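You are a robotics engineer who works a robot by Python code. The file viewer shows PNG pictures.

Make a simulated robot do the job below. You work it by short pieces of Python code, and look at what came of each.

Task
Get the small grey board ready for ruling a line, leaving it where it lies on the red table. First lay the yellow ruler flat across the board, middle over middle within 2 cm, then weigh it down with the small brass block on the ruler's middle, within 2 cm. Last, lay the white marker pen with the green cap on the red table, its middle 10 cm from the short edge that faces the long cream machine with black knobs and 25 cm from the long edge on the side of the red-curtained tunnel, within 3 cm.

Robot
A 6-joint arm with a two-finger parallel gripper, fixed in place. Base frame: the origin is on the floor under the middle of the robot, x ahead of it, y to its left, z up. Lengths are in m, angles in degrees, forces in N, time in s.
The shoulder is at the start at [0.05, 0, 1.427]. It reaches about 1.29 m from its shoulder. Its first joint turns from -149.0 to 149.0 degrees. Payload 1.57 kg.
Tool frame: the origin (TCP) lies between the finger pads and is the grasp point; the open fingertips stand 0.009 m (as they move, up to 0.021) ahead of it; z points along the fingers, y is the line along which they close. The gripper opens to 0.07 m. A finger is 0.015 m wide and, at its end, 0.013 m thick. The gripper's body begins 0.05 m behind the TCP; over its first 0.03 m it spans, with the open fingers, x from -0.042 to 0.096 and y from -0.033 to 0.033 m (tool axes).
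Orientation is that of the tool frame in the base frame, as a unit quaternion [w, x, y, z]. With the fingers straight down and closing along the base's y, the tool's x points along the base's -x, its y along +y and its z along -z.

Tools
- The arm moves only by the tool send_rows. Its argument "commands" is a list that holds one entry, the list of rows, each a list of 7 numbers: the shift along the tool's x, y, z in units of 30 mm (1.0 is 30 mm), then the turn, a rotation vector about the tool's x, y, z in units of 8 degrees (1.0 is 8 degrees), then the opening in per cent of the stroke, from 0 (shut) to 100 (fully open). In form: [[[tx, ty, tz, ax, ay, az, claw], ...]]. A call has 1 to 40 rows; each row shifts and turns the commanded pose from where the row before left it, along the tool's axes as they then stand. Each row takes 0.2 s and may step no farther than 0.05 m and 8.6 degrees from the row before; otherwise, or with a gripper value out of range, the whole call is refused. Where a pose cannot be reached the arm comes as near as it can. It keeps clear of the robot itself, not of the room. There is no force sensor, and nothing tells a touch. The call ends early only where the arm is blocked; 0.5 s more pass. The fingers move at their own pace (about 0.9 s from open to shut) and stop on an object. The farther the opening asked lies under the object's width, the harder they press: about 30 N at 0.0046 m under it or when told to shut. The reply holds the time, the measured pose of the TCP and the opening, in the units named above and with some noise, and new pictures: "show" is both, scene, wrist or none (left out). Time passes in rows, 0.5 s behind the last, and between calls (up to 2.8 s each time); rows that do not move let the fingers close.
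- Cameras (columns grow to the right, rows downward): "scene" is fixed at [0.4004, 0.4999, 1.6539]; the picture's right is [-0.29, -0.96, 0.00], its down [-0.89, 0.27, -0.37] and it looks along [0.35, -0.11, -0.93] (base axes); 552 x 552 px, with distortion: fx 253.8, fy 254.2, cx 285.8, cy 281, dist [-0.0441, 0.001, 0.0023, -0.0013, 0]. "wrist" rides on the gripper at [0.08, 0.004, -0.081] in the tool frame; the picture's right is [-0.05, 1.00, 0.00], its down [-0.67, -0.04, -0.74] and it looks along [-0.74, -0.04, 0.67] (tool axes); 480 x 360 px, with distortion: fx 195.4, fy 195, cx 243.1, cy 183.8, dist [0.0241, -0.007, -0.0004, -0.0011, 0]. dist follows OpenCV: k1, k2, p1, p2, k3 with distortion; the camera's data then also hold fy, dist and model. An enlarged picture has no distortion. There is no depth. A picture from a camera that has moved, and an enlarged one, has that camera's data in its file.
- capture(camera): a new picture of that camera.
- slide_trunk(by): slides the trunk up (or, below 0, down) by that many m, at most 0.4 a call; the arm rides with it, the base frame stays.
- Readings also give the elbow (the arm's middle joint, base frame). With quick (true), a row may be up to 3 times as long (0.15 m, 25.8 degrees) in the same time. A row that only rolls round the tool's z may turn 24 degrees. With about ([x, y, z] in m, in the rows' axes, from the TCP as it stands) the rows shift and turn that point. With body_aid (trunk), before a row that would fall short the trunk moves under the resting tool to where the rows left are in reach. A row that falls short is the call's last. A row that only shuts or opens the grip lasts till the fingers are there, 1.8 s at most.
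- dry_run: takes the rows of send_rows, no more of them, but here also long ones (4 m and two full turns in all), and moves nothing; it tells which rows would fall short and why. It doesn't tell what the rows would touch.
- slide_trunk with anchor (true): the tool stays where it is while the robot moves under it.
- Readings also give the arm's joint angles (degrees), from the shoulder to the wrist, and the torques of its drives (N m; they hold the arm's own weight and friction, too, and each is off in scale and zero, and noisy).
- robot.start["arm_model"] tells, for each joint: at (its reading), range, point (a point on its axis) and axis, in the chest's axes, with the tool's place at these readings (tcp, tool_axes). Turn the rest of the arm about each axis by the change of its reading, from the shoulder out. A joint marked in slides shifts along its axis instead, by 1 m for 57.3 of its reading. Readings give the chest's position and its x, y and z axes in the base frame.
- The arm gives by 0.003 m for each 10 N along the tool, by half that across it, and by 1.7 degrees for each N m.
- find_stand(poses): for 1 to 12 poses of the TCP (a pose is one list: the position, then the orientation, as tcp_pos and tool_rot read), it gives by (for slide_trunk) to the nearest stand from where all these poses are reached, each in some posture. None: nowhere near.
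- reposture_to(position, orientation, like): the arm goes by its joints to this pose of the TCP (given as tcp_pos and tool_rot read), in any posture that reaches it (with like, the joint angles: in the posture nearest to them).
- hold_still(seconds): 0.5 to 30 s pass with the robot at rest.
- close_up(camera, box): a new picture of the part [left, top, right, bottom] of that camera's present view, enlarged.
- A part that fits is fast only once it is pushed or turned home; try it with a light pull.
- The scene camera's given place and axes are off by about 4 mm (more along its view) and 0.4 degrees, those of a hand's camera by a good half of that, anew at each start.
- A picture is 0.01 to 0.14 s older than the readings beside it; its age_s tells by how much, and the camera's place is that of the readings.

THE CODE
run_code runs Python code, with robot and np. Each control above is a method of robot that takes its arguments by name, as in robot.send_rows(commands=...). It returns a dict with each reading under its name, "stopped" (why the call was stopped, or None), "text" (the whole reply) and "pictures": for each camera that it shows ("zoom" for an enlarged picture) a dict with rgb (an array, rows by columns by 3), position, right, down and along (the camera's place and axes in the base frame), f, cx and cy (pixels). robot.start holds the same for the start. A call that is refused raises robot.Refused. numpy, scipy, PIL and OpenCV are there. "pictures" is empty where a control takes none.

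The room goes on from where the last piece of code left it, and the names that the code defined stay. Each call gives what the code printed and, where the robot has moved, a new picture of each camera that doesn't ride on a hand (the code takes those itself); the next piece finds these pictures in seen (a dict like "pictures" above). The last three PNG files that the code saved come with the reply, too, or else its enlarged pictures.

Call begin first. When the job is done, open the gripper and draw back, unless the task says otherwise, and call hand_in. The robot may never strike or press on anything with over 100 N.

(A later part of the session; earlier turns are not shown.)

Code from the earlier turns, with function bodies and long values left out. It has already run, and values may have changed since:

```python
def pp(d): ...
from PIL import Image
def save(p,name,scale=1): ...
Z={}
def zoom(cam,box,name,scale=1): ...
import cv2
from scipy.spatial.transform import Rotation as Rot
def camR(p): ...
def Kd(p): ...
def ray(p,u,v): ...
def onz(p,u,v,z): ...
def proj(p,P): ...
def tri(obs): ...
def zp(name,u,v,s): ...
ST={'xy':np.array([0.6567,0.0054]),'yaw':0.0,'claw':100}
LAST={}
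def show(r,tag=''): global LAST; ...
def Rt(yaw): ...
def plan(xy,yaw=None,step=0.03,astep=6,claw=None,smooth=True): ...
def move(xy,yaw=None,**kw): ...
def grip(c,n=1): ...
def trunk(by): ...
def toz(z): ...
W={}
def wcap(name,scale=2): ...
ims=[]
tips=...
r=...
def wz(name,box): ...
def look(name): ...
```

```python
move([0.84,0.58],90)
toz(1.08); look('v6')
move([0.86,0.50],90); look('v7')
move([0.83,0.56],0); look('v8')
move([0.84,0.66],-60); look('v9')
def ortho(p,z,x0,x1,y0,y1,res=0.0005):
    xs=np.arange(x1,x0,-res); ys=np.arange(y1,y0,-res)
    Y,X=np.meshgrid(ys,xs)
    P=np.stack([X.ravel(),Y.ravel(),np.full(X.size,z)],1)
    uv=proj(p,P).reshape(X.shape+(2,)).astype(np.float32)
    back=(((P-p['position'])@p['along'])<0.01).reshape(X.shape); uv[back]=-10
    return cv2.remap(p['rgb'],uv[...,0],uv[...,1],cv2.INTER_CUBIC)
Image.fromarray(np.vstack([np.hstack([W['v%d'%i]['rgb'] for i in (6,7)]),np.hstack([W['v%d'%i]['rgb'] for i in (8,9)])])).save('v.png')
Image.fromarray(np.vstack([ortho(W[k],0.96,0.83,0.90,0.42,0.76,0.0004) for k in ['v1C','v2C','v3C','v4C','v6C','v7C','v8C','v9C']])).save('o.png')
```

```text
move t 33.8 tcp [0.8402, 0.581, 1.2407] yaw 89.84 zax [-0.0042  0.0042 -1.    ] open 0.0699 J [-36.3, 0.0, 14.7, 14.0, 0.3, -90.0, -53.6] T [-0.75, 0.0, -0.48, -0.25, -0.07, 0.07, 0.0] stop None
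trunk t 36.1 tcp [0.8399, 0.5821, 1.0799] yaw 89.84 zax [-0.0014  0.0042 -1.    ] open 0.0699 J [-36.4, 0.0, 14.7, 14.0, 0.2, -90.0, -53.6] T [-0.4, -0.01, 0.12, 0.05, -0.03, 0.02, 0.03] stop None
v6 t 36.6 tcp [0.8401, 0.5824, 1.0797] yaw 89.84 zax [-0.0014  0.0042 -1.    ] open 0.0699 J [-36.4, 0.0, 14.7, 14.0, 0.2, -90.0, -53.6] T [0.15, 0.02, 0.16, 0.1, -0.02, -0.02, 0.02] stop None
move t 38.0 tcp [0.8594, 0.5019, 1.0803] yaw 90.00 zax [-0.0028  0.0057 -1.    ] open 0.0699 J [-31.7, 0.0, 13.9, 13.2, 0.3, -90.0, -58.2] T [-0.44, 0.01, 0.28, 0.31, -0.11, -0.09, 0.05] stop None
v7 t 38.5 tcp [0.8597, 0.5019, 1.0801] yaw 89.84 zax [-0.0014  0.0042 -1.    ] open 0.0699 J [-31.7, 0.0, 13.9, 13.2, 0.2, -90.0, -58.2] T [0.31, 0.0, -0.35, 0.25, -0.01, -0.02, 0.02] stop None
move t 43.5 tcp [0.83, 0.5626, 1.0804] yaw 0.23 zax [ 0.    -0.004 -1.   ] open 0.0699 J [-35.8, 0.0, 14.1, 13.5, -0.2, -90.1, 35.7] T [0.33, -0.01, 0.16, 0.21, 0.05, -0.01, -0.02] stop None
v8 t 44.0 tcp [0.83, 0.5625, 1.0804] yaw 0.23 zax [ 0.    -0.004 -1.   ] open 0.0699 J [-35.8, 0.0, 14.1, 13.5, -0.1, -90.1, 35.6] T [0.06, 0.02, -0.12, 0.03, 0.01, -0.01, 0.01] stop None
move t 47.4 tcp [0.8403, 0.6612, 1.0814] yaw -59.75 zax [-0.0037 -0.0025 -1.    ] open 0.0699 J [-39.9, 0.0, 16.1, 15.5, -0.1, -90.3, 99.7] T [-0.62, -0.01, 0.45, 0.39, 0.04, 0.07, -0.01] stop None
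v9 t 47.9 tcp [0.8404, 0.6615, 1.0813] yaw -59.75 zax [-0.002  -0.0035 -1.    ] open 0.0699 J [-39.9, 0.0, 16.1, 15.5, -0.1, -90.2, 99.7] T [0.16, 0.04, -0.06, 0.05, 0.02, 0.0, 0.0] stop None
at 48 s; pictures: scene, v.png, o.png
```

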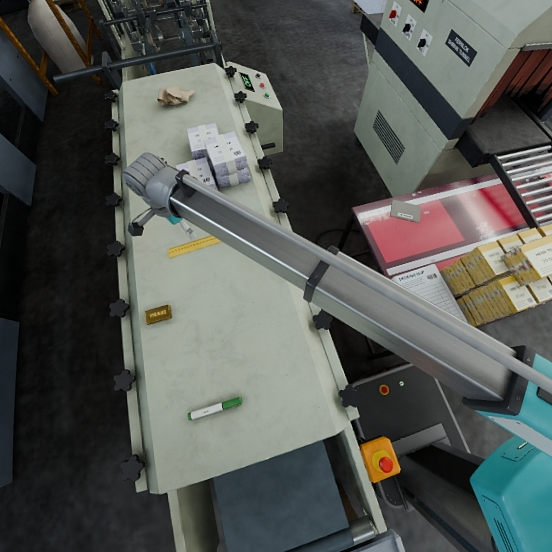

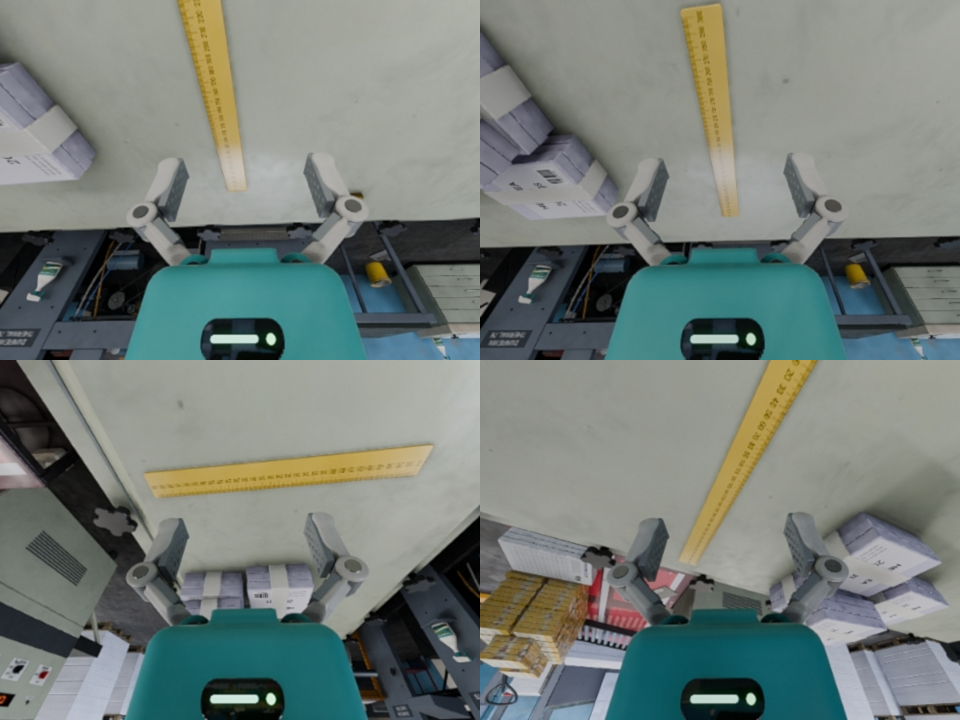

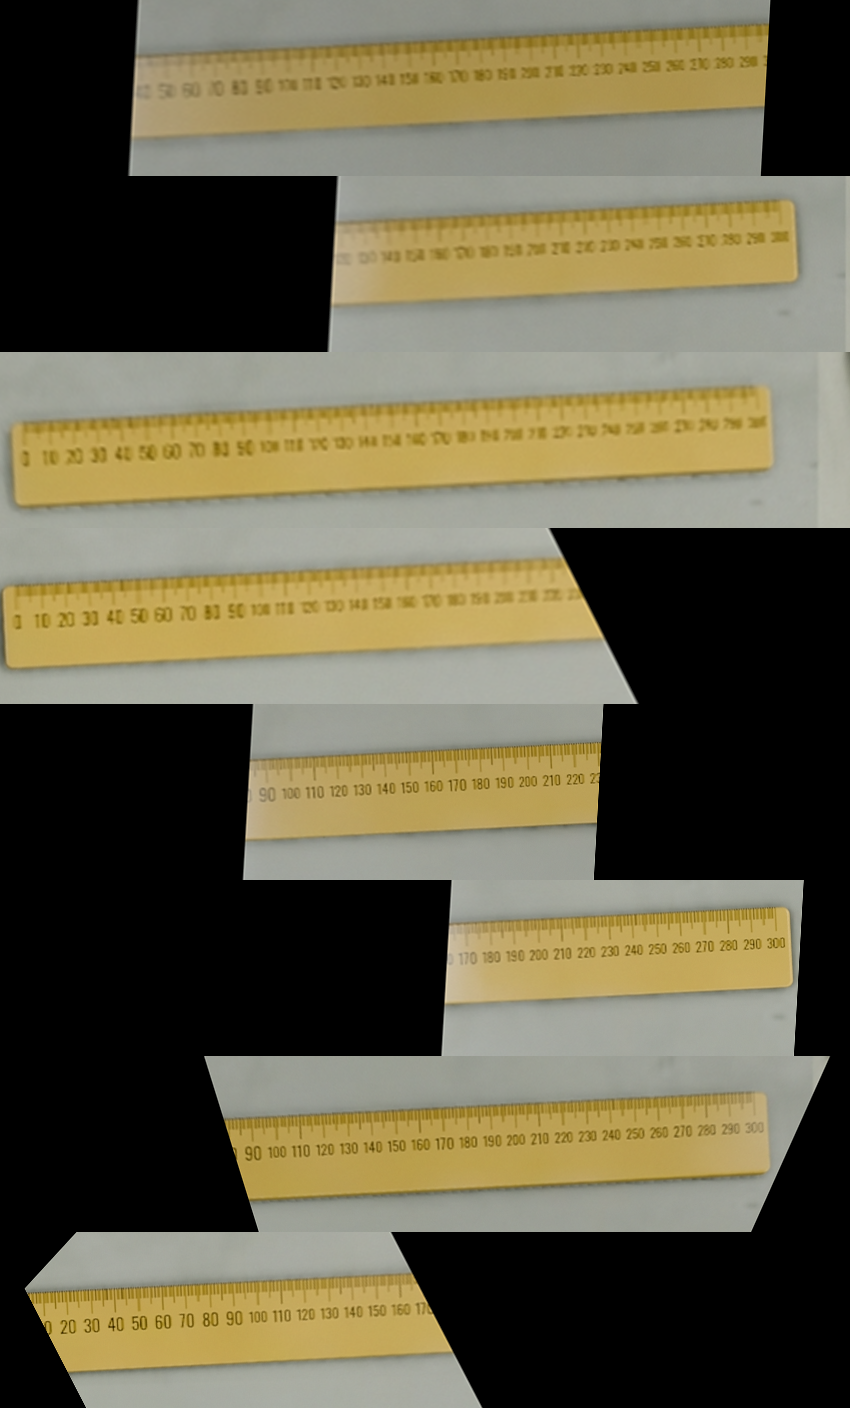

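```python
from scipy.optimize import least_squares
lab={'v1C':{50:(167,92),100:(288,85),200:(531,73),280:(724,62)},
'v2C':{150:(415,255),200:(537,249),300:(780,237)},
'v3C':{0:(26,459),50:(148,452),100:(270,447),200:(514,434),300:(758,422)},
'v4C':{0:(18,622),50:(139,616),100:(261,610),150:(383,603),200:(505,598)},
'v6C':{100:(291,793),150:(410,787),200:(528,781),220:(575,779)},
'v7C':{170:(467,958),200:(539,955),250:(657,949),300:(776,943)},
'v8C':{100:(277,1152),150:(396,1146),200:(515,1140),250:(635,1134),300:(754,1128)},
'v9C':{20:(68,1327),50:(139,1323),100:(258,1317),150:(377,1311)}}
obs=[]
for i,(k,d) in enumerate(lab.items()):
    for n,(u,v) in d.items():
        P=[0.90-(v-176*i)*0.0004,0.76-u*0.0004,0.96]
        obs.append((i,k,n,proj(W[k],P)[0]))
def qR(q): return Rot.from_quat([q[1],q[2],q[3],q[0]]).as_matrix()
def corr(p,c,dv=None):
    R=qR(p['q']); dR=R@Rot.from_rotvec(c[3:6]).as_matrix()@R.T
    o=dict(p); o['position']=p['position']+R@c[:3]
    if dv is not None:
        o['position']=o['position']+dv[:3]; dR=Rot.from_rotvec(dv[3:]).as_matrix()@dR
    for a in ('right','down','along'): o[a]=dR@p[a]
    return o
def res(x,free):
    c=x[:6]; cx,cy,cz,a,s=x[6:11]; dv=x[11:].reshape(-1,6); out=[]
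    for i,k,n,uv in obs:
        Q=np.array([cx,cy,cz])+(n-150)*0.001*s*np.array([np.cos(a),np.sin(a),0])
        out+=list((onz(corr(W[k],c,dv[i]),*uv,cz)-Q)[:2]/0.0004)
    out+=list(c[:3]/0.002)+list(c[3:]/np.radians(0.2))+list((dv[:,:3]/0.0005).ravel())+list((dv[:,3:]/np.radians(0.1)).ravel())
    out.append((s-1)/(0.1 if free else 0.0005))
    # finger symmetry
    for cc,pts in tips.items():
        p=dict(Z['f%d'%cc]);p['q']=[0,0,1,0];p=corr(p,c);ys=[]
        for uv in pts:
            o,r=ray(p,*uv); o=Rt(0).T@(o-p['tcp']); r=Rt(0).T@r; ys.append((o+r*(0.0075-o[0])/r[0])[1])
        out.append(np.mean(ys)/0.001)
    return np.array(out)
for free in (True,False):
    x0=np.r_[np.zeros(6),0.865,0.595,0.951,np.radians(-87),1,np.zeros(48)]
    f=least_squares(res,x0,args=(free,),x_scale=0.001)
    sd=np.sqrt(np.diag(np.linalg.inv(f.jac.T@f.jac)))
    print(free,f.cost,f.x[:3],np.degrees(f.x[3:6]),f.x[6:9],np.degrees(f.x[9]),f.x[10],sd[:11])
CAL=f.x[:6].copy()
for cc,pts in tips.items():
    p=dict(Z['f%d'%cc]);p['q']=[0,0,1,0];p=corr(p,CAL);ys=[]
    for uv in pts:
        o,r=ray(p,*uv); o=Rt(0).T@(o-p['tcp']); r=Rt(0).T@r; ys.append((o+r*(0.0075-o[0])/r[0]))
    print(cc,ys)
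Image.fromarray(np.vstack([ortho(corr(W[k],CAL),f.x[8],0.83,0.90,0.42,0.78,0.0004) for k in ['v3C','v4C','v6C','v7C','v8C','v9C']])).save('o.png')
```

```text
True 8.12649559257305 [-0.0004 -0.0022 -0.    ] [-0.0458  0.0646  0.0037] [0.8704 0.6014 0.9494] -87.11745607910503 1.0020881550621836 [0.0008 0.0005 0.002  0.0019 0.002  0.0028 0.0003 0.0003 0.0023 0.0032
 0.0035]
False 8.304146637987039 [-0.0007 -0.0022 -0.    ] [-0.0439  0.0643  0.0018] [0.8704 0.6014 0.95  ] -87.11475093587808 1.0000425457645534 [0.0006 0.0005 0.002  0.0019 0.002  0.0028 0.0003 0.0003 0.0021 0.0032
 0.0005]
100 [array([ 0.0075, -0.0351,  0.0055]), array([0.0075, 0.0362, 0.0056])]
70 [array([ 0.0075, -0.0244,  0.014 ]), array([0.0075, 0.0251, 0.0137])]
45 [array([ 0.0075, -0.0158,  0.0167]), array([0.0075, 0.0165, 0.0168])]
25 [array([ 0.0075, -0.009 ,  0.0178]), array([0.0075, 0.0098, 0.0177])]
0 [array([ 0.0075, -0.0003,  0.0172]), array([0.0075, 0.0007, 0.0172])]
at 48 s; pictures: o.png
```

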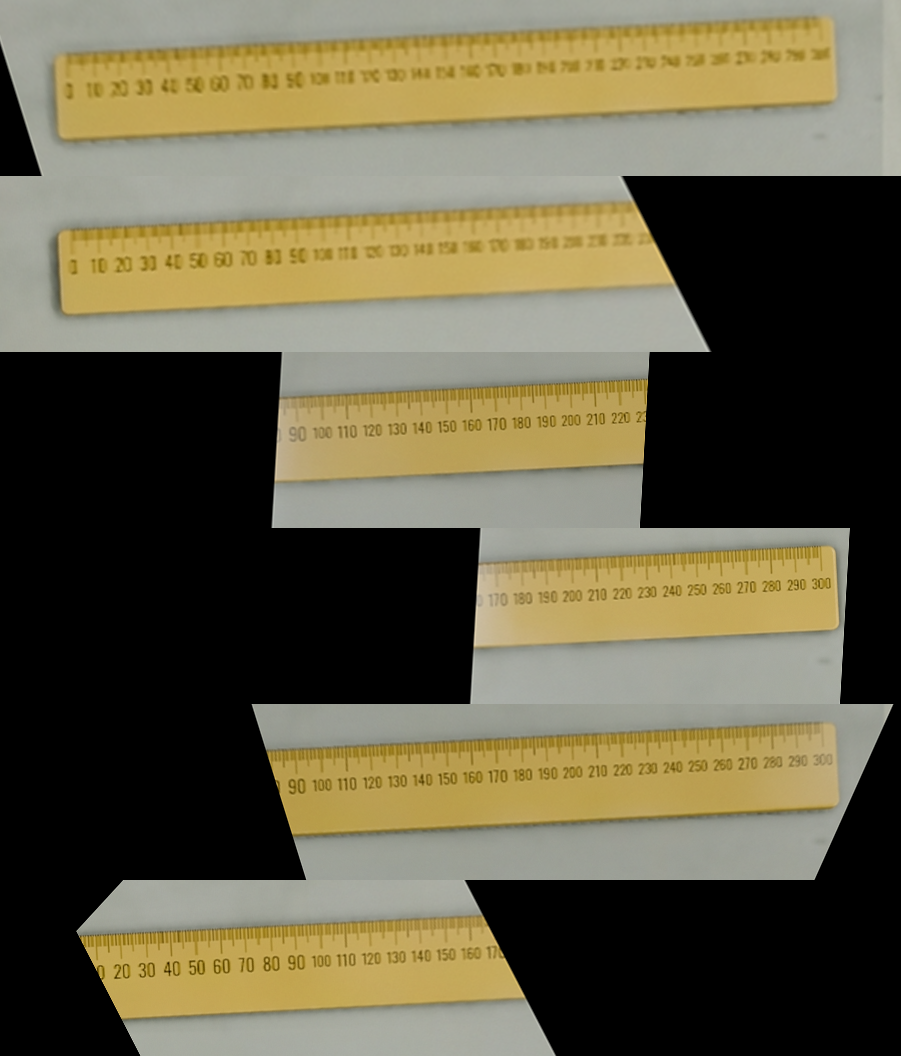

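```python
move([0.80,0.30],0)
move([0.82,-0.15],0); look('t1')
move([0.72,-0.10],-90); look('t2')
move([0.86,-0.32],60); look('t3')
Image.fromarray(np.vstack([np.hstack([W['t%d'%i]['rgb'] for i in (1,2)]),np.hstack([W['t%d'%i]['rgb'] for i in (3,3)])])).save('v.png')
save(W['t2'],'t2.png',2)
```

```text
move t 52.1 tcp [0.8006, 0.3032, 1.0808] yaw -0.11 zax [ 0.  0. -1.] open 0.0699 J [-21.9, 0.0, 9.7, 9.2, 0.0, -90.0, 22.0] T [0.29, 0.02, -0.08, -0.03, 0.02, 0.03, 0.01] stop None
move t 57.0 tcp [0.821, -0.1476, 1.0803] yaw -0.11 zax [ 0.  0. -1.] open 0.0699 J [10.8, 0.0, 9.0, 8.5, 0.0, -90.0, -10.7] T [-0.69, 0.04, -0.52, -0.33, -0.06, -0.02, 0.02] stop None
t1 t 57.5 tcp [0.8209, -0.1471, 1.0804] yaw -0.11 zax [ 0.  0. -1.] open 0.0699 J [10.8, 0.0, 9.0, 8.5, 0.0, -90.0, -10.7] T [-0.4, 0.0, -0.12, -0.02, 0.0, -0.02, 0.01] stop None
move t 62.2 tcp [0.7207, -0.0956, 1.0809] yaw -89.84 zax [-0.      0.0028 -1.    ] open 0.0699 J [8.3, 0.0, 5.9, 5.4, 0.1, -89.9, 81.7] T [0.06, 0.0, -0.29, -0.22, -0.03, -0.03, 0.0] stop None
t2 t 62.7 tcp [0.7206, -0.0957, 1.0809] yaw -89.84 zax [-0.      0.0028 -1.    ] open 0.0699 J [8.3, 0.0, 5.9, 5.4, 0.1, -89.9, 81.6] T [0.18, 0.01, 0.12, 0.14, 0.03, 0.01, 0.0] stop None
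move t 70.6 tcp [0.8606, -0.3169, 1.08] yaw 59.75 zax [-0.0055  0.0015 -1.    ] open 0.0699 J [21.4, 0.0, 11.4, 11.0, 0.1, -90.3, -81.2] T [-0.12, 0.0, 0.34, 0.41, -0.04, 0.0, -0.01] stop None
t3 t 71.1 tcp [0.8609, -0.3169, 1.08] yaw 59.75 zax [-0.0055  0.0015 -1.    ] open 0.0699 J [21.4, 0.0, 11.4, 11.0, 0.1, -90.2, -81.2] T [-0.07, -0.02, -0.32, 0.01, -0.02, 0.0, 0.03] stop None
at 71 s; pictures: scene, v.png, t2.png
```

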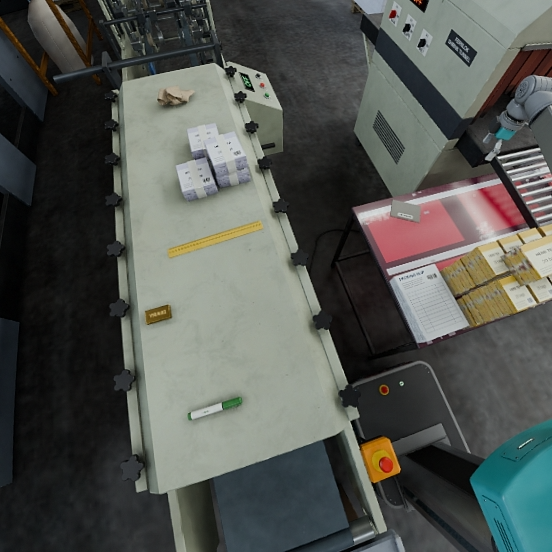

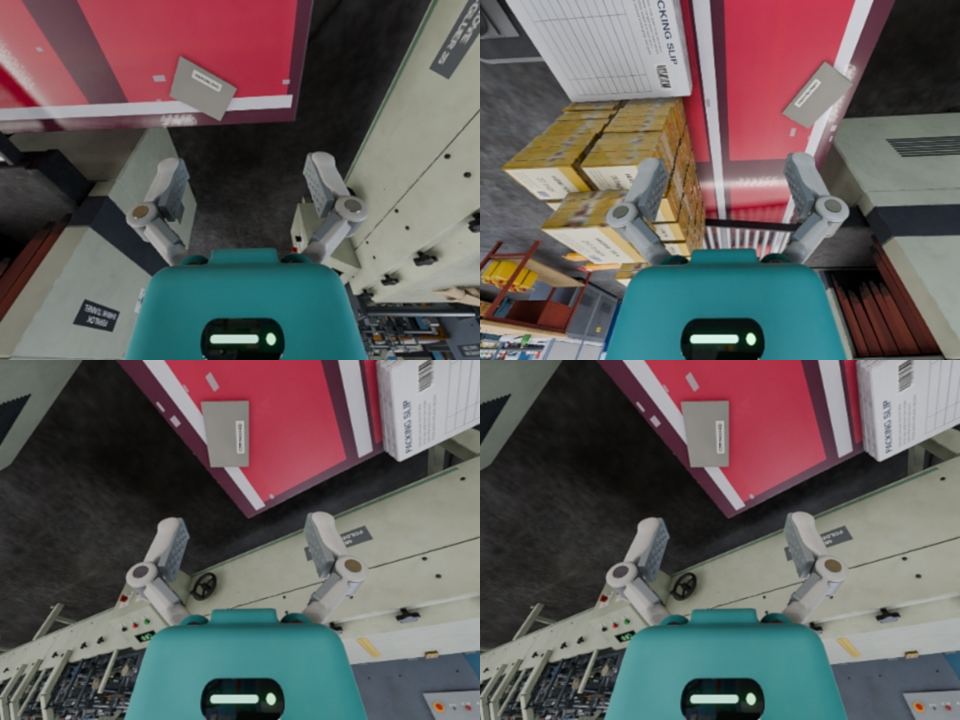

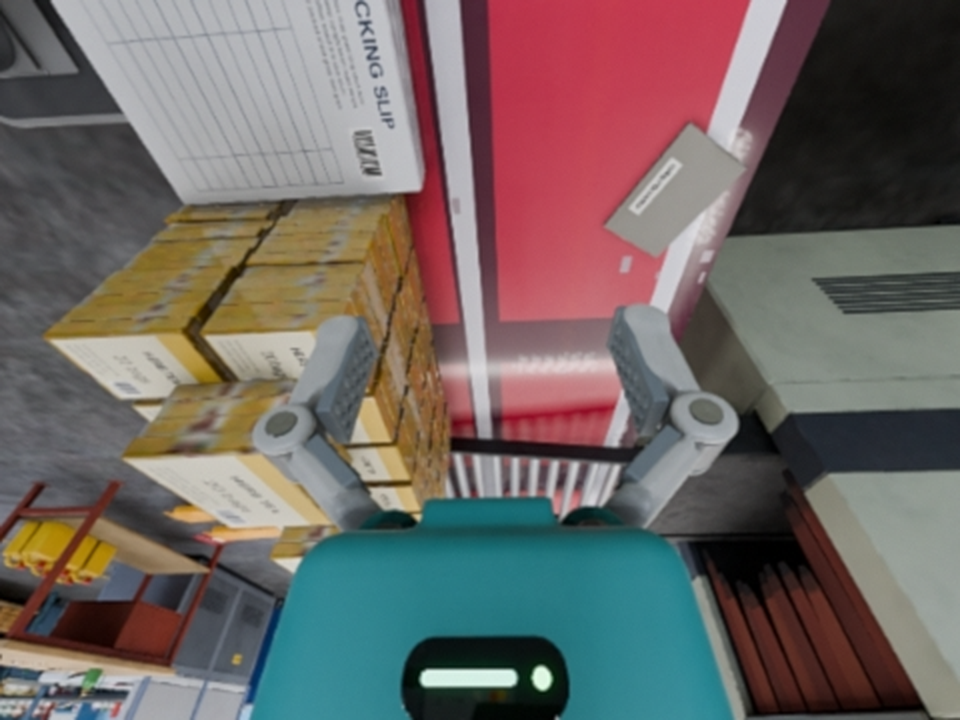

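```python
def wp(name,u,v,s=1): return (corr(W[name],CAL),(u+.5)/s-.5,(v+.5)/s-.5)
for a,b in [((48,336),(707,673)),((183,335),(625,540)),((200,335),(617,527)),((123,459),(792,556)),((422,191),(368,482)),((186,204),(510,722))]:
    print(a,*tri([wp('t2',*a,2),zp('z1',*b,1.6)]))
for k,uv in {'b1':[(606,226),(171,94),(248,402-360)],'b2':[(692,124),(237,87),(249,466-360)],'b3':[(747,167),(221,122),(210,467-360)],'b4':[(655,257),(169,94),(201,402-360)]}.items():
    if k=='b1': uv[1]=(181,56)
    print(k,*tri([wp('t2',*uv[0],2),wp('t1',*uv[1]),wp('t3',*uv[2])]))
print('corner',*tri([wp('t1',296,121),wp('t3',248,518-360)]))
Image.fromarray(np.hstack([ortho(corr(W[k],CAL),0.68,0.70,1.06,-0.38,0.03,0.0008) for k in ['t1','t2','t3']])).save('o.png')
```

```text
(48, 336) [ 0.3738 -0.215   0.9383] [0.0029, 0.0029]
(183, 335) [ 0.4854 -0.2118  0.9463] [0.0029, 0.0029]
(200, 335) [ 0.497  -0.2131  0.9456] [0.0029, 0.0029]
(123, 459) [ 0.4336 -0.2701  1.0072] [0.005, 0.005]
(422, 191) [ 0.6447 -0.1985  0.7453] [0.0019, 0.0019]
(186, 204) [ 0.3803 -0.2079  0.7348] [0.0036, 0.0036]
b1 [ 0.8679 -0.2865  0.6706] [0.0011, 0.0012, 0.0004]
b2 [ 0.938  -0.1709  0.6732] [0.0025, 0.0021, 0.0008]
b3 [ 1.0256 -0.2227  0.6685] [0.0018, 0.0025, 0.0007]
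b4 [ 0.9478 -0.3399  0.6682] [0.0002, 0.0016, 0.0016]
corner [ 1.0413 -0.0124  0.6578] [0.0019, 0.0019]
at 71 s; pictures: o.png
```

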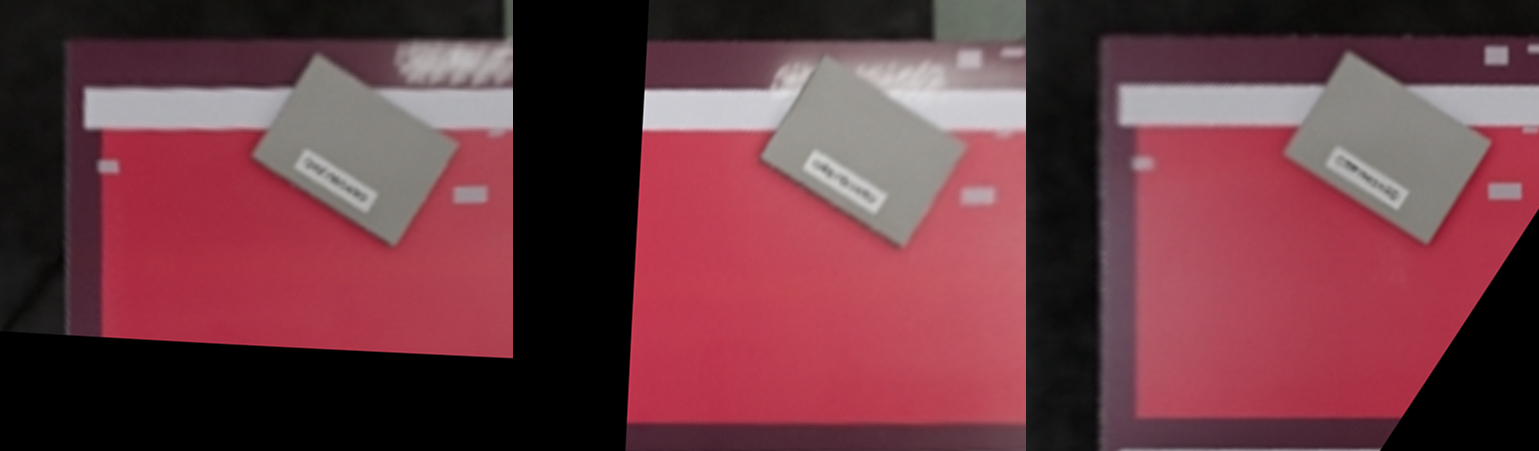

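```python
move([0.80,-0.20],0)
move([0.76,-0.19],-165); look('t4')
move([0.62,-0.02],-100); look('t5')
save(W['t4'],'t4.png',2); save(W['t5'],'t5.png',2)
zoom('scene',[420,200,552,332],'z3',1.6)
```

```text
move t 74.5 tcp [0.8009, -0.1973, 1.0817] yaw 0.11 zax [-0.004 -0.002 -1.   ] open 0.0699 J [14.8, 0.0, 8.7, 8.3, -0.1, -90.1, -14.9] T [-0.01, 0.0, 0.32, 0.41, -0.02, 0.03, -0.03] stop None
Traceback (most recent call last):
  File "code14", line 2, in <module>
    move([0.76,-0.19],-165); look('t4')
    ~~~~^^^^^^^^^^^^^^^^^^^
  File "code7", line 26, in move
    assert len(rows)<=40,len(rows)
           ^^^^^^^^^^^^^
AssertionError: 42
at 74 s; pictures: scene
```

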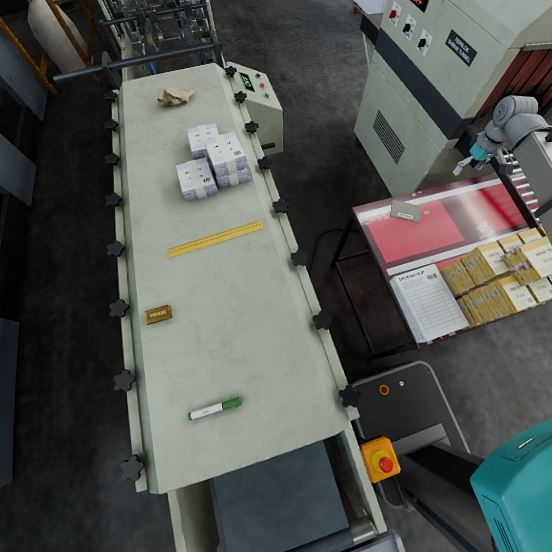

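```python
move([0.76,-0.19],-165,astep=8); look('t4')
move([0.62,-0.02],-100); look('t5')
save(W['t4'],'t4.png',2); save(W['t5'],'t5.png',2)
zoom('scene',[420,200,552,332],'z3',1.6)
```

```text
move t 80.8 tcp [0.7605, -0.1891, 1.0796] yaw -164.71 zax [ 0.0003 -0.002  -1.    ] open 0.0699 J [14.8, 0.0, 7.5, 7.1, -0.1, -90.1, 150.0] T [-0.03, 0.03, 0.2, 0.24, 0.01, -0.01, 0.04] stop None
t4 t 81.3 tcp [0.7606, -0.1891, 1.0796] yaw -164.83 zax [-0.0017 -0.0022 -1.    ] open 0.0699 J [14.8, 0.0, 7.5, 7.1, -0.1, -90.1, 150.0] T [0.1, 0.02, -0.25, -0.2, 0.01, 0.03, 0.0] stop None
move t 85.0 tcp [0.6195, -0.0189, 1.0807] yaw -99.98 zax [-0.0015 -0.0013 -1.    ] open 0.0699 J [1.8, 0.0, 2.7, 2.4, -0.1, -90.0, 98.1] T [0.07, 0.06, 0.6, 0.53, 0.01, 0.1, 0.0] stop None
t5 t 85.5 tcp [0.6199, -0.019, 1.0806] yaw -99.98 zax [-0.0015 -0.0013 -1.    ] open 0.0699 J [1.8, 0.0, 2.8, 2.4, -0.1, -90.0, 98.1] T [0.31, -0.03, 0.06, 0.12, 0.02, -0.01, 0.02] stop None
at 86 s; pictures: scene, t4.png, t5.png, z3.png
```

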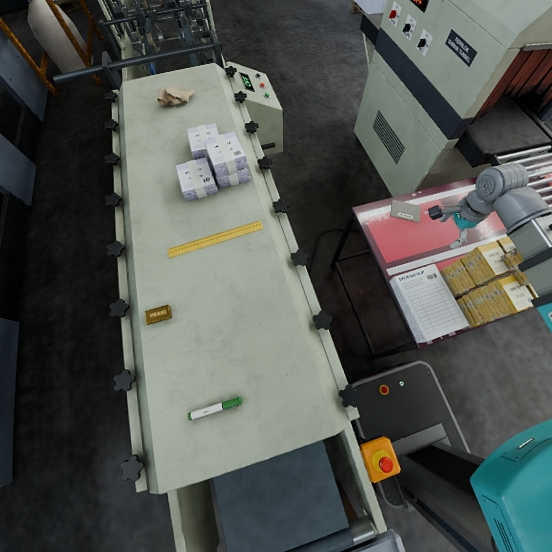

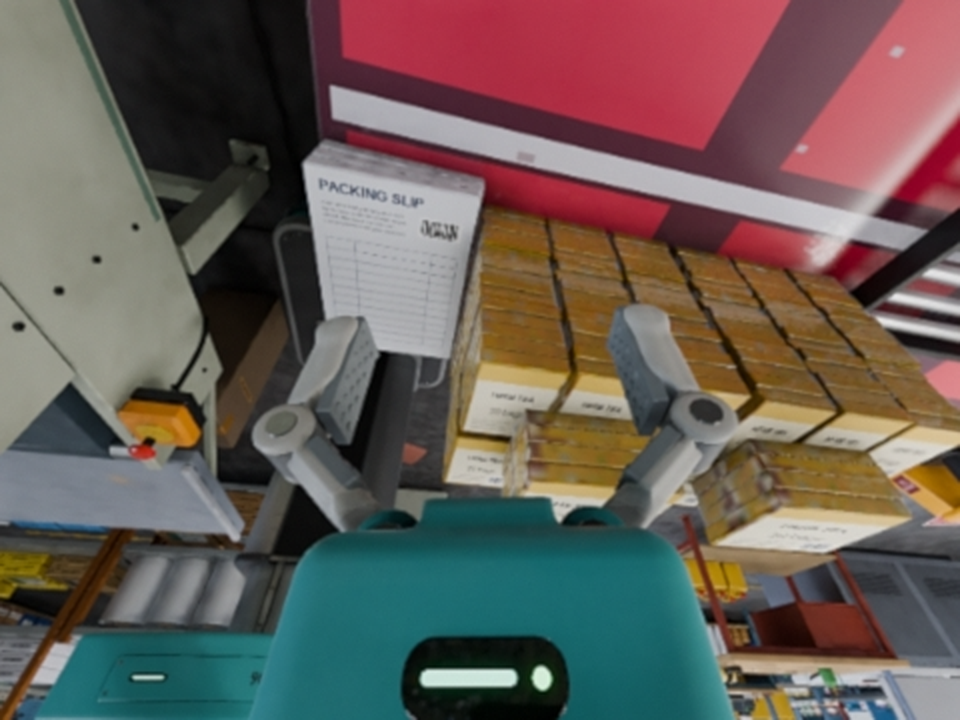

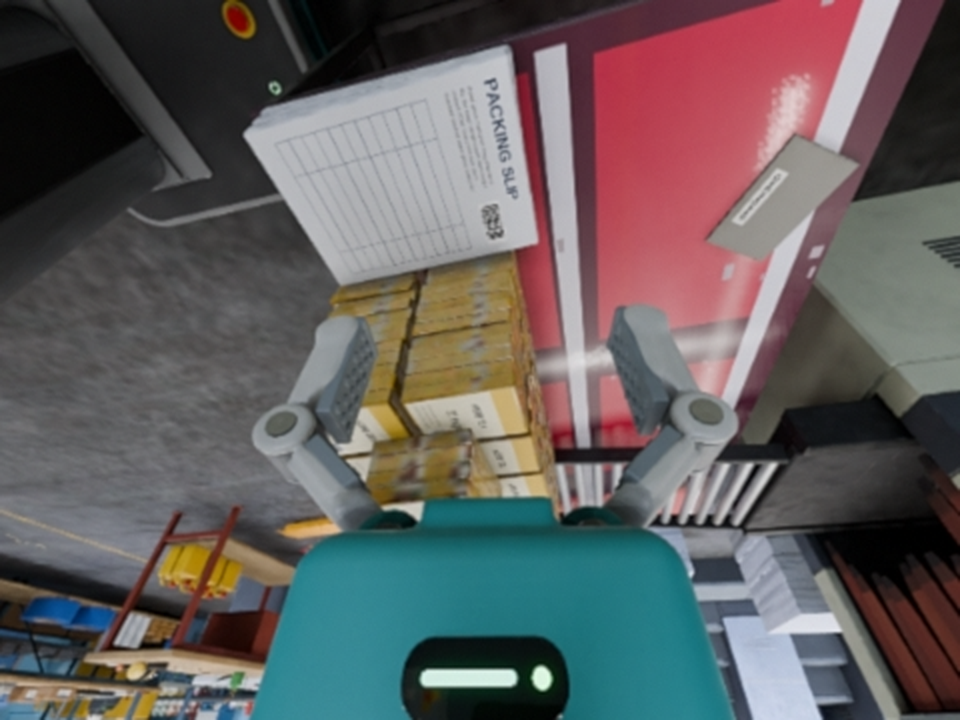

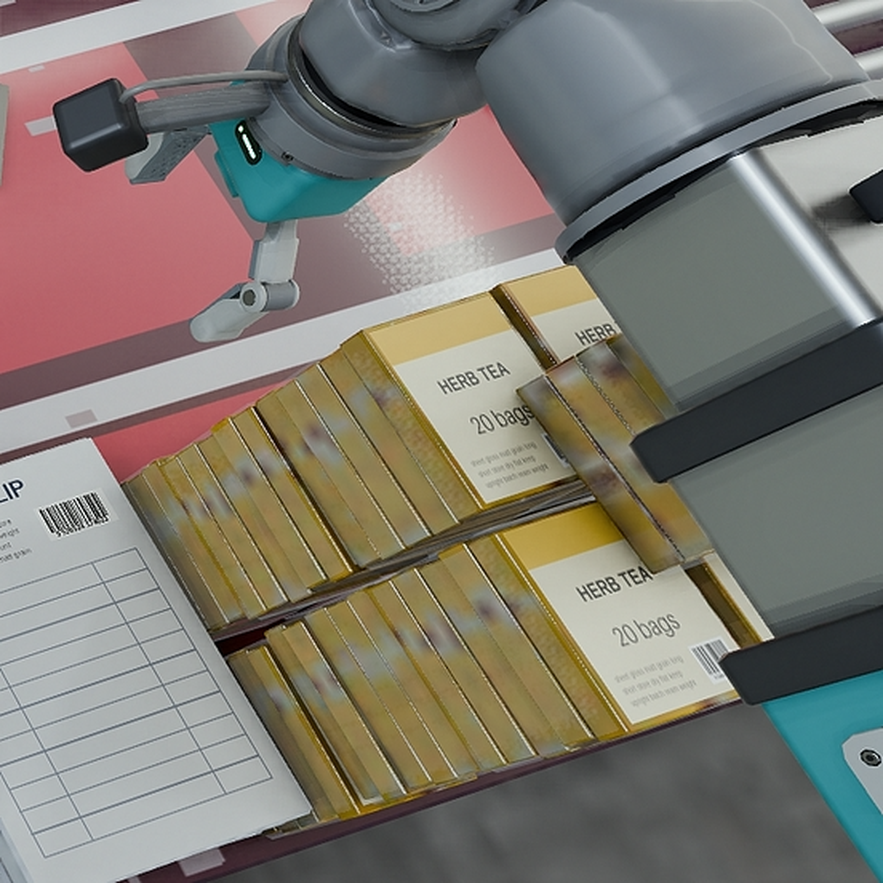

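```python
print('box far-row corner',*tri([wp('t4',476,378,2),wp('t5',514,388,2)]))
print('box far-row inner',*tri([wp('t4',461,430,2),wp('t5',402,402,2),wp('t2',200,335,2)]))
print('box near-row outer',*tri([wp('t4',445,481,2),wp('t2',48,336,2)]))
print('slip',*tri([wp('t4',484,198,2),wp('t5',538,243,2),wp('t2',422,191,2)]))
print('red corner',*tri([wp('t4',343,59,2),wp('t5',594,54,2),wp('t3',345,459-360)]))
print('mark',*tri([wp('t4',526,157,2),wp('t5',561,245,2),wp('t2',456,206,2)]))
# better table views, lower
move([0.80,-0.10],0); toz(0.98)
look('t6')
move([0.90,-0.15],-60); look('t7')
move([0.88,-0.24],58); look('t8')
Image.fromarray(np.hstack([ortho(corr(W[k],CAL),0.67,0.84,1.06,-0.38,-0.13,0.0005) for k in ['t6C','t7C','t8C']])).save('o.png')
Image.fromarray(np.hstack([W[k]['rgb'] for k in ['t6','t7','t8']])).save('v.png')
```

```text
box far-row corner [ 0.5968 -0.21    0.948 ] [0.0045, 0.0045]
box far-row inner [ 0.4892 -0.2169  0.9353] [0.0006, 0.0006, 0.001]
box near-row outer [ 0.3696 -0.2155  0.9347] [0.0012, 0.0012]
slip [ 0.64   -0.2082  0.7202] [0.0015, 0.0004, 0.0013]
red corner [ 0.7223 -0.0477  0.6643] [0.0026, 0.0007, 0.0032]
mark [ 0.6716 -0.2527  0.6641] [0.0002, 0.0004, 0.0002]
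move t 90.8 tcp [0.8, -0.098, 1.08] yaw 0.11 zax [ 0.002  0.    -1.   ] open 0.0699 J [7.5, 0.0, 8.1, 7.8, 0.1, -89.9, -7.6] T [0.29, -0.01, 0.18, -0.21, 0.05, -0.01, -0.01] stop None
trunk t 92.4 tcp [0.8001, -0.0992, 0.9796] yaw 0.11 zax [ 0.002  0.    -1.   ] open 0.0699 J [7.5, 0.0, 8.1, 7.8, 0.1, -89.9, -7.6] T [0.15, 0.01, -0.07, 0.18, 0.0, -0.02, 0.0] stop None
t6 t 92.9 tcp [0.8002, -0.0992, 0.9796] yaw 0.11 zax [ 0.002  0.    -1.   ] open 0.0699 J [7.5, 0.0, 8.1, 7.8, 0.1, -89.9, -7.6] T [-0.13, 0.0, -0.05, 0.03, 0.0, -0.02, 0.02] stop None
move t 96.4 tcp [0.9008, -0.1474, 0.9805] yaw -60.00 zax [ 0.001   0.0017 -1.    ] open 0.0699 J [9.9, 0.0, 11.1, 10.8, 0.1, -90.0, 50.1] T [-0.33, 0.05, -0.33, -0.34, 0.01, -0.05, 0.0] stop None
t7 t 96.9 tcp [0.9005, -0.1473, 0.9807] yaw -60.00 zax [ 0.001   0.0017 -1.    ] open 0.0699 J [9.9, 0.0, 11.1, 10.8, 0.1, -90.0, 50.1] T [-0.02, -0.02, -0.13, -0.07, 0.02, 0.0, -0.01] stop None
move t 103.1 tcp [0.8795, -0.2385, 0.981] yaw 58.15 zax [ 0.  0. -1.] open 0.0699 J [16.1, 0.0, 11.1, 10.9, 0.0, -90.0, -74.2] T [0.13, 0.02, 0.14, -0.02, -0.02, 0.01, 0.0] stop None
t8 t 103.6 tcp [0.8797, -0.2385, 0.9808] yaw 58.15 zax [ 0.  0. -1.] open 0.0699 J [16.0, 0.0, 11.1, 10.9, 0.0, -90.0, -74.1] T [-0.31, -0.01, -0.04, 0.12, -0.02, -0.01, 0.04] stop None
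at 104 s; pictures: scene, o.png, v.png
```

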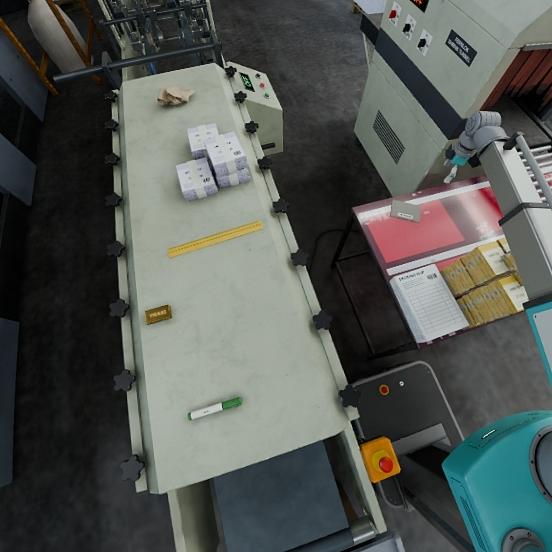

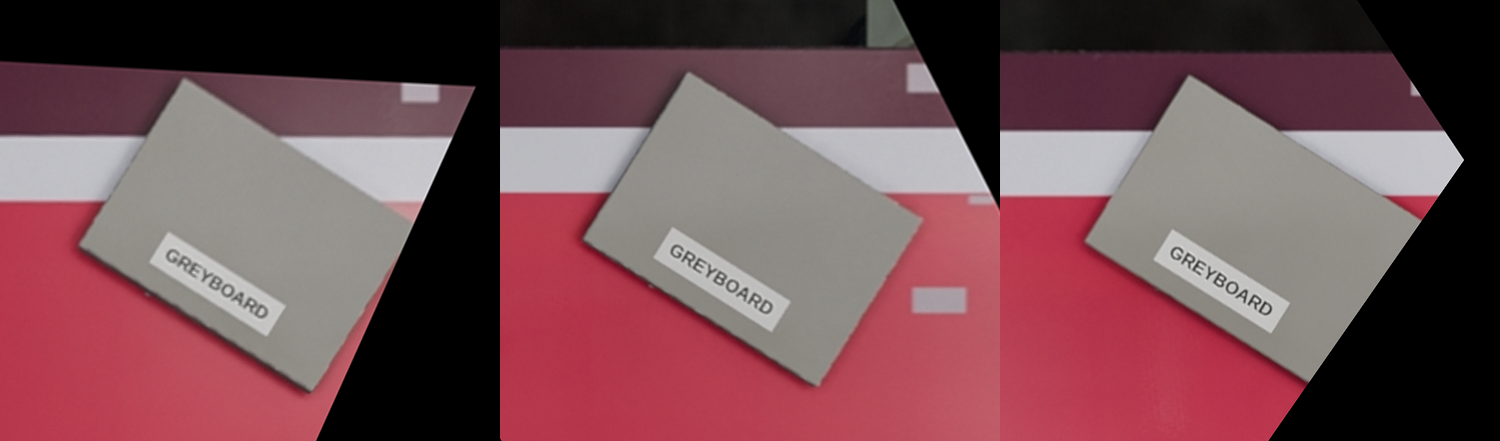

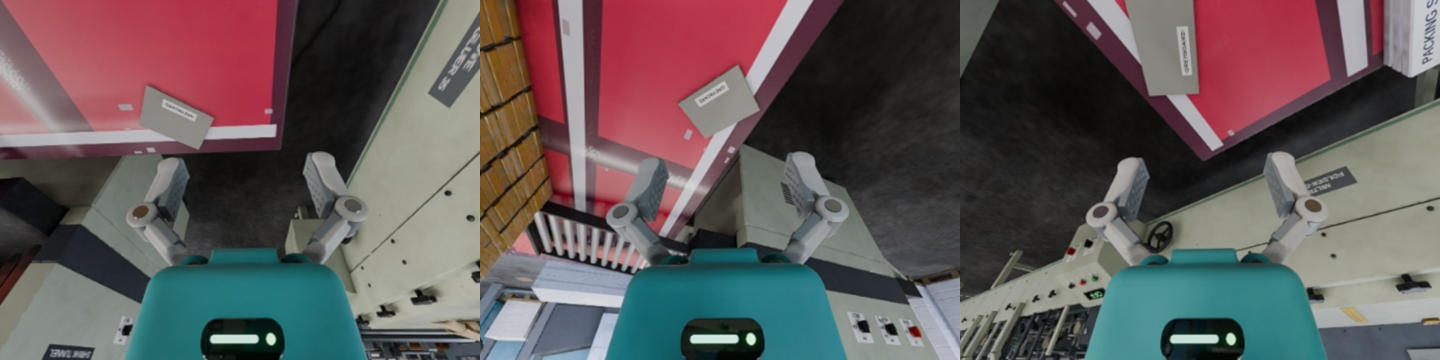

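```python
def op(k,u,v,z,x1,y1,res): 
    p=corr(W[k],CAL); uv=proj(p,[x1-v*res,y1-u*res,z])[0]; return (p,uv[0],uv[1])
L={'b2':[(79,244),(583,239),(1085,241)],'b3':[(184,78),(688,72),(1188,74)],'l1':[(168,232),(672,227),(1171,229)],'l2':[(286,306),(790,301),(1289,303)],'l3':[(268,336),(772,331),(1271,333)]}
for n,u in L.items():
    print(n,*tri([op(k,uv[0]-500*i,uv[1],0.67,1.06,-0.13,0.0005) for i,(k,uv) in enumerate(zip(['t6C','t7C','t8C'],u))]))
toz(1.08)
move([0.80,0.25],60)
a=np.arctan2(0.5,0.35)
move([0.05+0.93*np.cos(a),0.93*np.sin(a)],90)
SA=robot.capture(camera='scene')['pictures']['scene']; save(SA,'sa.png',2); SA['tcp']=LAST['tcp_pos']
look('v10')
```

```text
b2 [ 0.9407 -0.1713  0.666 ] [0.0011, 0.0012, 0.0002]
b3 [ 1.0242 -0.2238  0.6673] [0.0012, 0.0013, 0.0003]
l1 [ 0.9461 -0.2154  0.6681] [0.0011, 0.0014, 0.0004]
l2 [ 0.9089 -0.2747  0.668 ] [0.0011, 0.0013, 0.0004]
l3 [ 0.8938 -0.2657  0.668 ] [0.0011, 0.0014, 0.0004]
trunk t 105.3 tcp [0.88, -0.2379, 1.0791] yaw 58.00 zax [ 0.  0. -1.] open 0.0699 J [16.0, 0.0, 11.1, 10.9, 0.0, -90.0, -74.1] T [-0.06, 0.01, 0.08, 0.32, -0.03, -0.01, 0.01] stop None
move t 110.8 tcp [0.7997, 0.2514, 1.0797] yaw 60.00 zax [ 0.0037 -0.0025 -1.    ] open 0.0699 J [-18.6, 0.0, 9.0, 8.8, -0.1, -89.8, -41.3] T [-0.29, 0.01, 0.35, 0.43, 0.05, -0.01, 0.0] stop None
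move t 116.9 tcp [0.5822, 0.7635, 1.0797] yaw 90.00 zax [ 0.     -0.0028 -1.    ] open 0.0699 J [-55.1, 0.0, 13.0, 12.8, -0.1, -90.1, -34.8] T [-0.28, 0.03, -0.34, -0.15, 0.03, 0.02, 0.02] stop None
v10 t 117.4 tcp [0.5822, 0.7636, 1.0797] yaw 90.00 zax [ 0.     -0.0028 -1.    ] open 0.0699 J [-55.1, 0.0, 13.0, 12.8, -0.1, -90.1, -34.8] T [0.09, 0.02, -0.12, 0.05, -0.02, -0.02, 0.01] stop None
at 117 s; pictures: scene, sa.png
```

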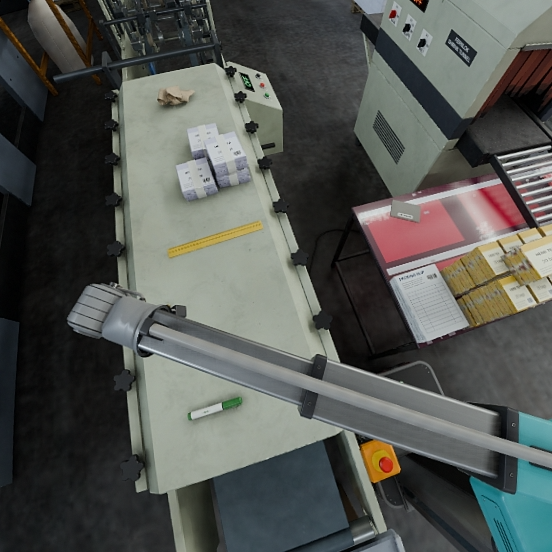

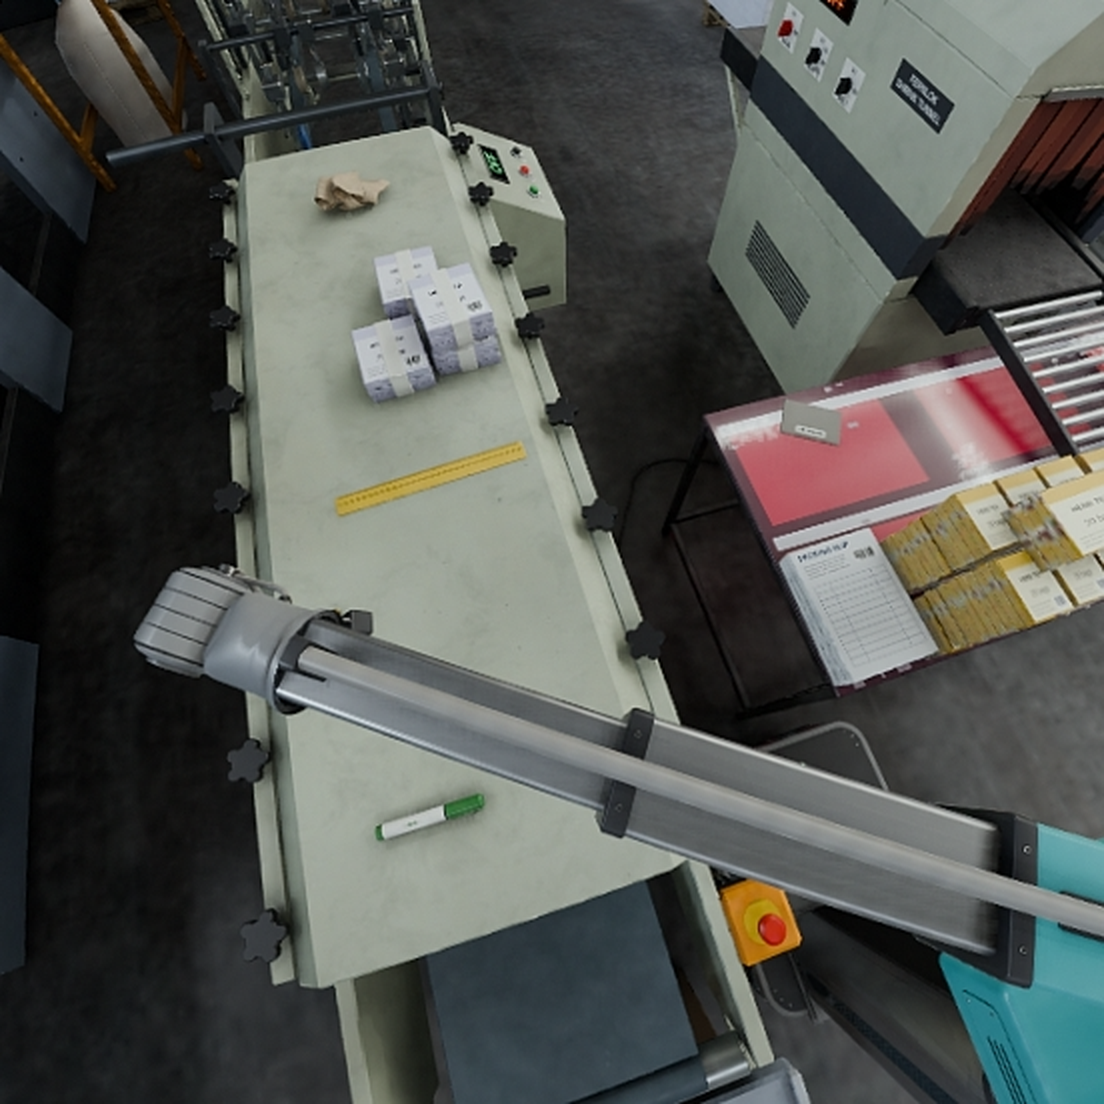

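```python
er=np.array([np.cos(a),np.sin(a)]); en=np.array([-np.sin(a),np.cos(a)])
for name,pts in {'thin tube':[(470,665),(440,757)],'collar':[(640,708),(605,835)],'mid tube':[(800,765),(770,888)],'big collar':[(1025,817),(1015,985)],'flange':[(328,611),(290,713)]}.items():
    for z in (1.266+0.035,):
        o=[]
        for uv in pts:
            P=onz(SA,uv[0]/2,uv[1]/2,z)[:2]-[0.05,0]; o.append((round(P@er,3),round(P@en,3)))
        print(name,o,'half',(o[1][1]-o[0][1])/2)
for tgt in [(0.9455,-0.2555),(0.9535,-0.243),(0.951,-0.245)]:
    d=np.array(tgt)-[0.05,0]; R=np.linalg.norm(d); d/=R; n=np.array([-d[1],d[0]])
    for c in [(0.60,-0.214),(0.61,-0.21),(0.49,-0.215),(0.37,-0.215)]:
        c=np.array(c)-[0.05,0]; print(tgt,round(R,3),'r %.3f lat %.3f'%(c@d,c@n))
save(W['v10'],'v10.png',2)
```

```text
thin tube [(np.float64(0.697), np.float64(-0.038)), (np.float64(0.693), np.float64(0.024))] half 0.031
collar [(np.float64(0.577), np.float64(-0.047)), (np.float64(0.577), np.float64(0.034))] half 0.0405
mid tube [(np.float64(0.467), np.float64(-0.044)), (np.float64(0.473), np.float64(0.031))] half 0.0375
big collar [(np.float64(0.317), np.float64(-0.057)), (np.float64(0.319), np.float64(0.04))] half 0.0485
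flange [(np.float64(0.81), np.float64(-0.041)), (np.float64(0.801), np.float64(0.031))] half 0.036000000000000004
(0.9455, -0.2555) 0.931 r 0.588 lat -0.055
(0.9455, -0.2555) 0.931 r 0.596 lat -0.048
(0.9455, -0.2555) 0.931 r 0.482 lat -0.086
(0.9455, -0.2555) 0.931 r 0.367 lat -0.119
(0.9535, -0.243) 0.936 r 0.587 lat -0.064
(0.9535, -0.243) 0.936 r 0.595 lat -0.057
(0.9535, -0.243) 0.936 r 0.481 lat -0.093
(0.9535, -0.243) 0.936 r 0.365 lat -0.125
(0.951, -0.245) 0.934 r 0.587 lat -0.062
(0.951, -0.245) 0.934 r 0.595 lat -0.056
(0.951, -0.245) 0.934 r 0.481 lat -0.092
(0.951, -0.245) 0.934 r 0.365 lat -0.124
at 117 s; pictures: v10.png
```

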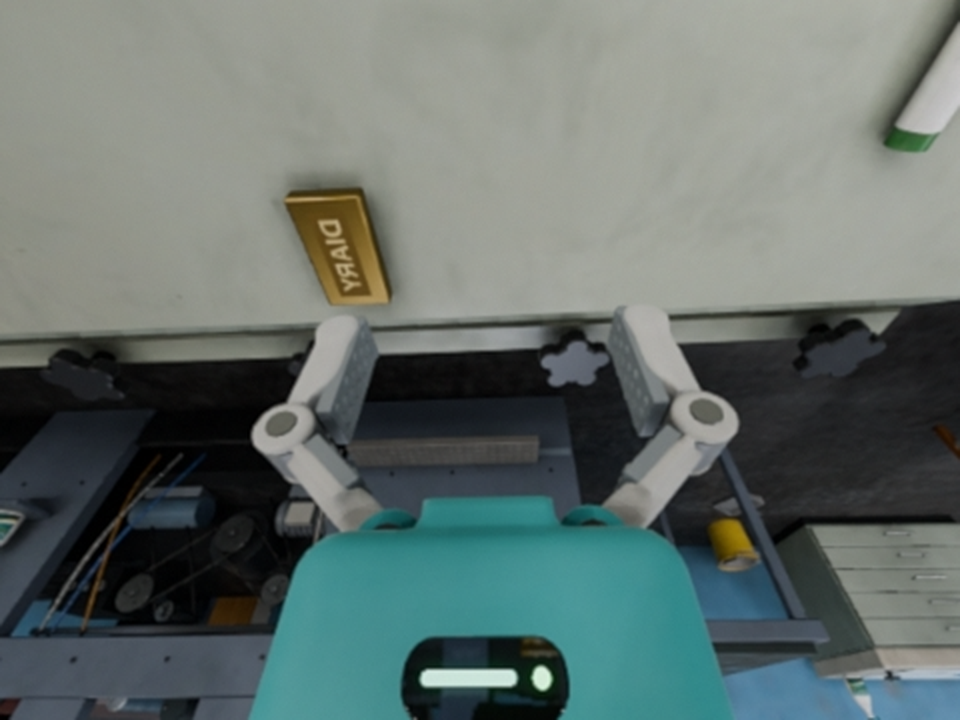

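```python
move([0.39,0.66],90); look('p1')
move([0.36,0.69],10); look('p2')
move([0.63,0.80],10); look('k1')
move([0.675,0.76],90); look('k2')
Image.fromarray(np.hstack([ortho(corr(W[k],CAL),0.958,0.63,0.72,0.75,0.86,0.0002) for k in ['k1C','k2C']])).save('o.png')
Image.fromarray(np.hstack([ortho(corr(W[k],CAL),0.958,0.34,0.44,0.60,0.79,0.0003) for k in ['p1C','p2']])).save('o2.png')
Image.fromarray(np.vstack([np.hstack([W[k]['rgb'] for k in ['p1C','p2C']]),np.hstack([W[k]['rgb'] for k in ['k1C','k2C']])])).save('v.png')
```

```text
move t 120.0 tcp [0.3892, 0.6603, 1.079] yaw 90.00 zax [ 0.     -0.0028 -1.    ] open 0.0699 J [-62.8, 0.0, 7.6, 7.4, -0.1, -90.1, -27.0] T [0.58, 0.01, 0.28, 0.28, 0.05, -0.1, -0.04] stop None
p1 t 120.5 tcp [0.3893, 0.6603, 1.079] yaw 90.00 zax [ 0.     -0.0028 -1.    ] open 0.0699 J [-62.8, 0.0, 7.6, 7.4, -0.1, -90.1, -27.1] T [0.14, -0.01, -0.33, 0.16, -0.01, -0.02, 0.01] stop None
move t 124.9 tcp [0.3579, 0.69, 1.0794] yaw 10.10 zax [-0.0022  0.0018 -1.    ] open 0.0699 J [-65.9, 0.0, 8.0, 7.9, 0.1, -90.1, 55.8] T [0.22, 0.01, 0.01, -0.08, 0.05, 0.02, -0.03] stop None
p2 t 125.4 tcp [0.3579, 0.69, 1.0794] yaw 10.10 zax [-0.0022  0.0018 -1.    ] open 0.0699 J [-65.9, 0.0, 8.0, 7.9, 0.1, -90.1, 55.7] T [0.01, 0.02, -0.01, 0.07, 0.01, 0.0, 0.0] stop None
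move t 128.6 tcp [0.6296, 0.8037, 1.0798] yaw 10.10 zax [-0.0022  0.0018 -1.    ] open 0.0699 J [-54.1, 0.0, 14.7, 14.5, 0.2, -90.1, 44.0] T [0.72, 0.0, -0.49, -0.33, -0.05, 0.06, -0.03] stop None
k1 t 129.1 tcp [0.6298, 0.8034, 1.0798] yaw 10.10 zax [-0.0022  0.0018 -1.    ] open 0.0699 J [-54.1, 0.0, 14.7, 14.5, 0.1, -90.1, 44.0] T [0.06, 0.02, 0.15, 0.23, 0.02, -0.03, 0.03] stop None
move t 133.3 tcp [0.6757, 0.7633, 1.0798] yaw 89.84 zax [ 0.0028  0.0028 -1.    ] open 0.0699 J [-50.7, 0.0, 14.5, 14.4, 0.0, -89.8, -39.2] T [0.65, 0.0, -0.28, -0.26, 0.01, -0.07, -0.01] stop None
k2 t 133.8 tcp [0.6758, 0.7631, 1.0798] yaw 89.84 zax [ 0.0042  0.0014 -1.    ] open 0.0699 J [-50.7, 0.0, 14.5, 14.4, 0.0, -89.8, -39.1] T [-0.32, 0.02, 0.16, 0.22, -0.03, 0.0, 0.03] stop None
at 134 s; pictures: scene, o.png, o2.png, v.png
```

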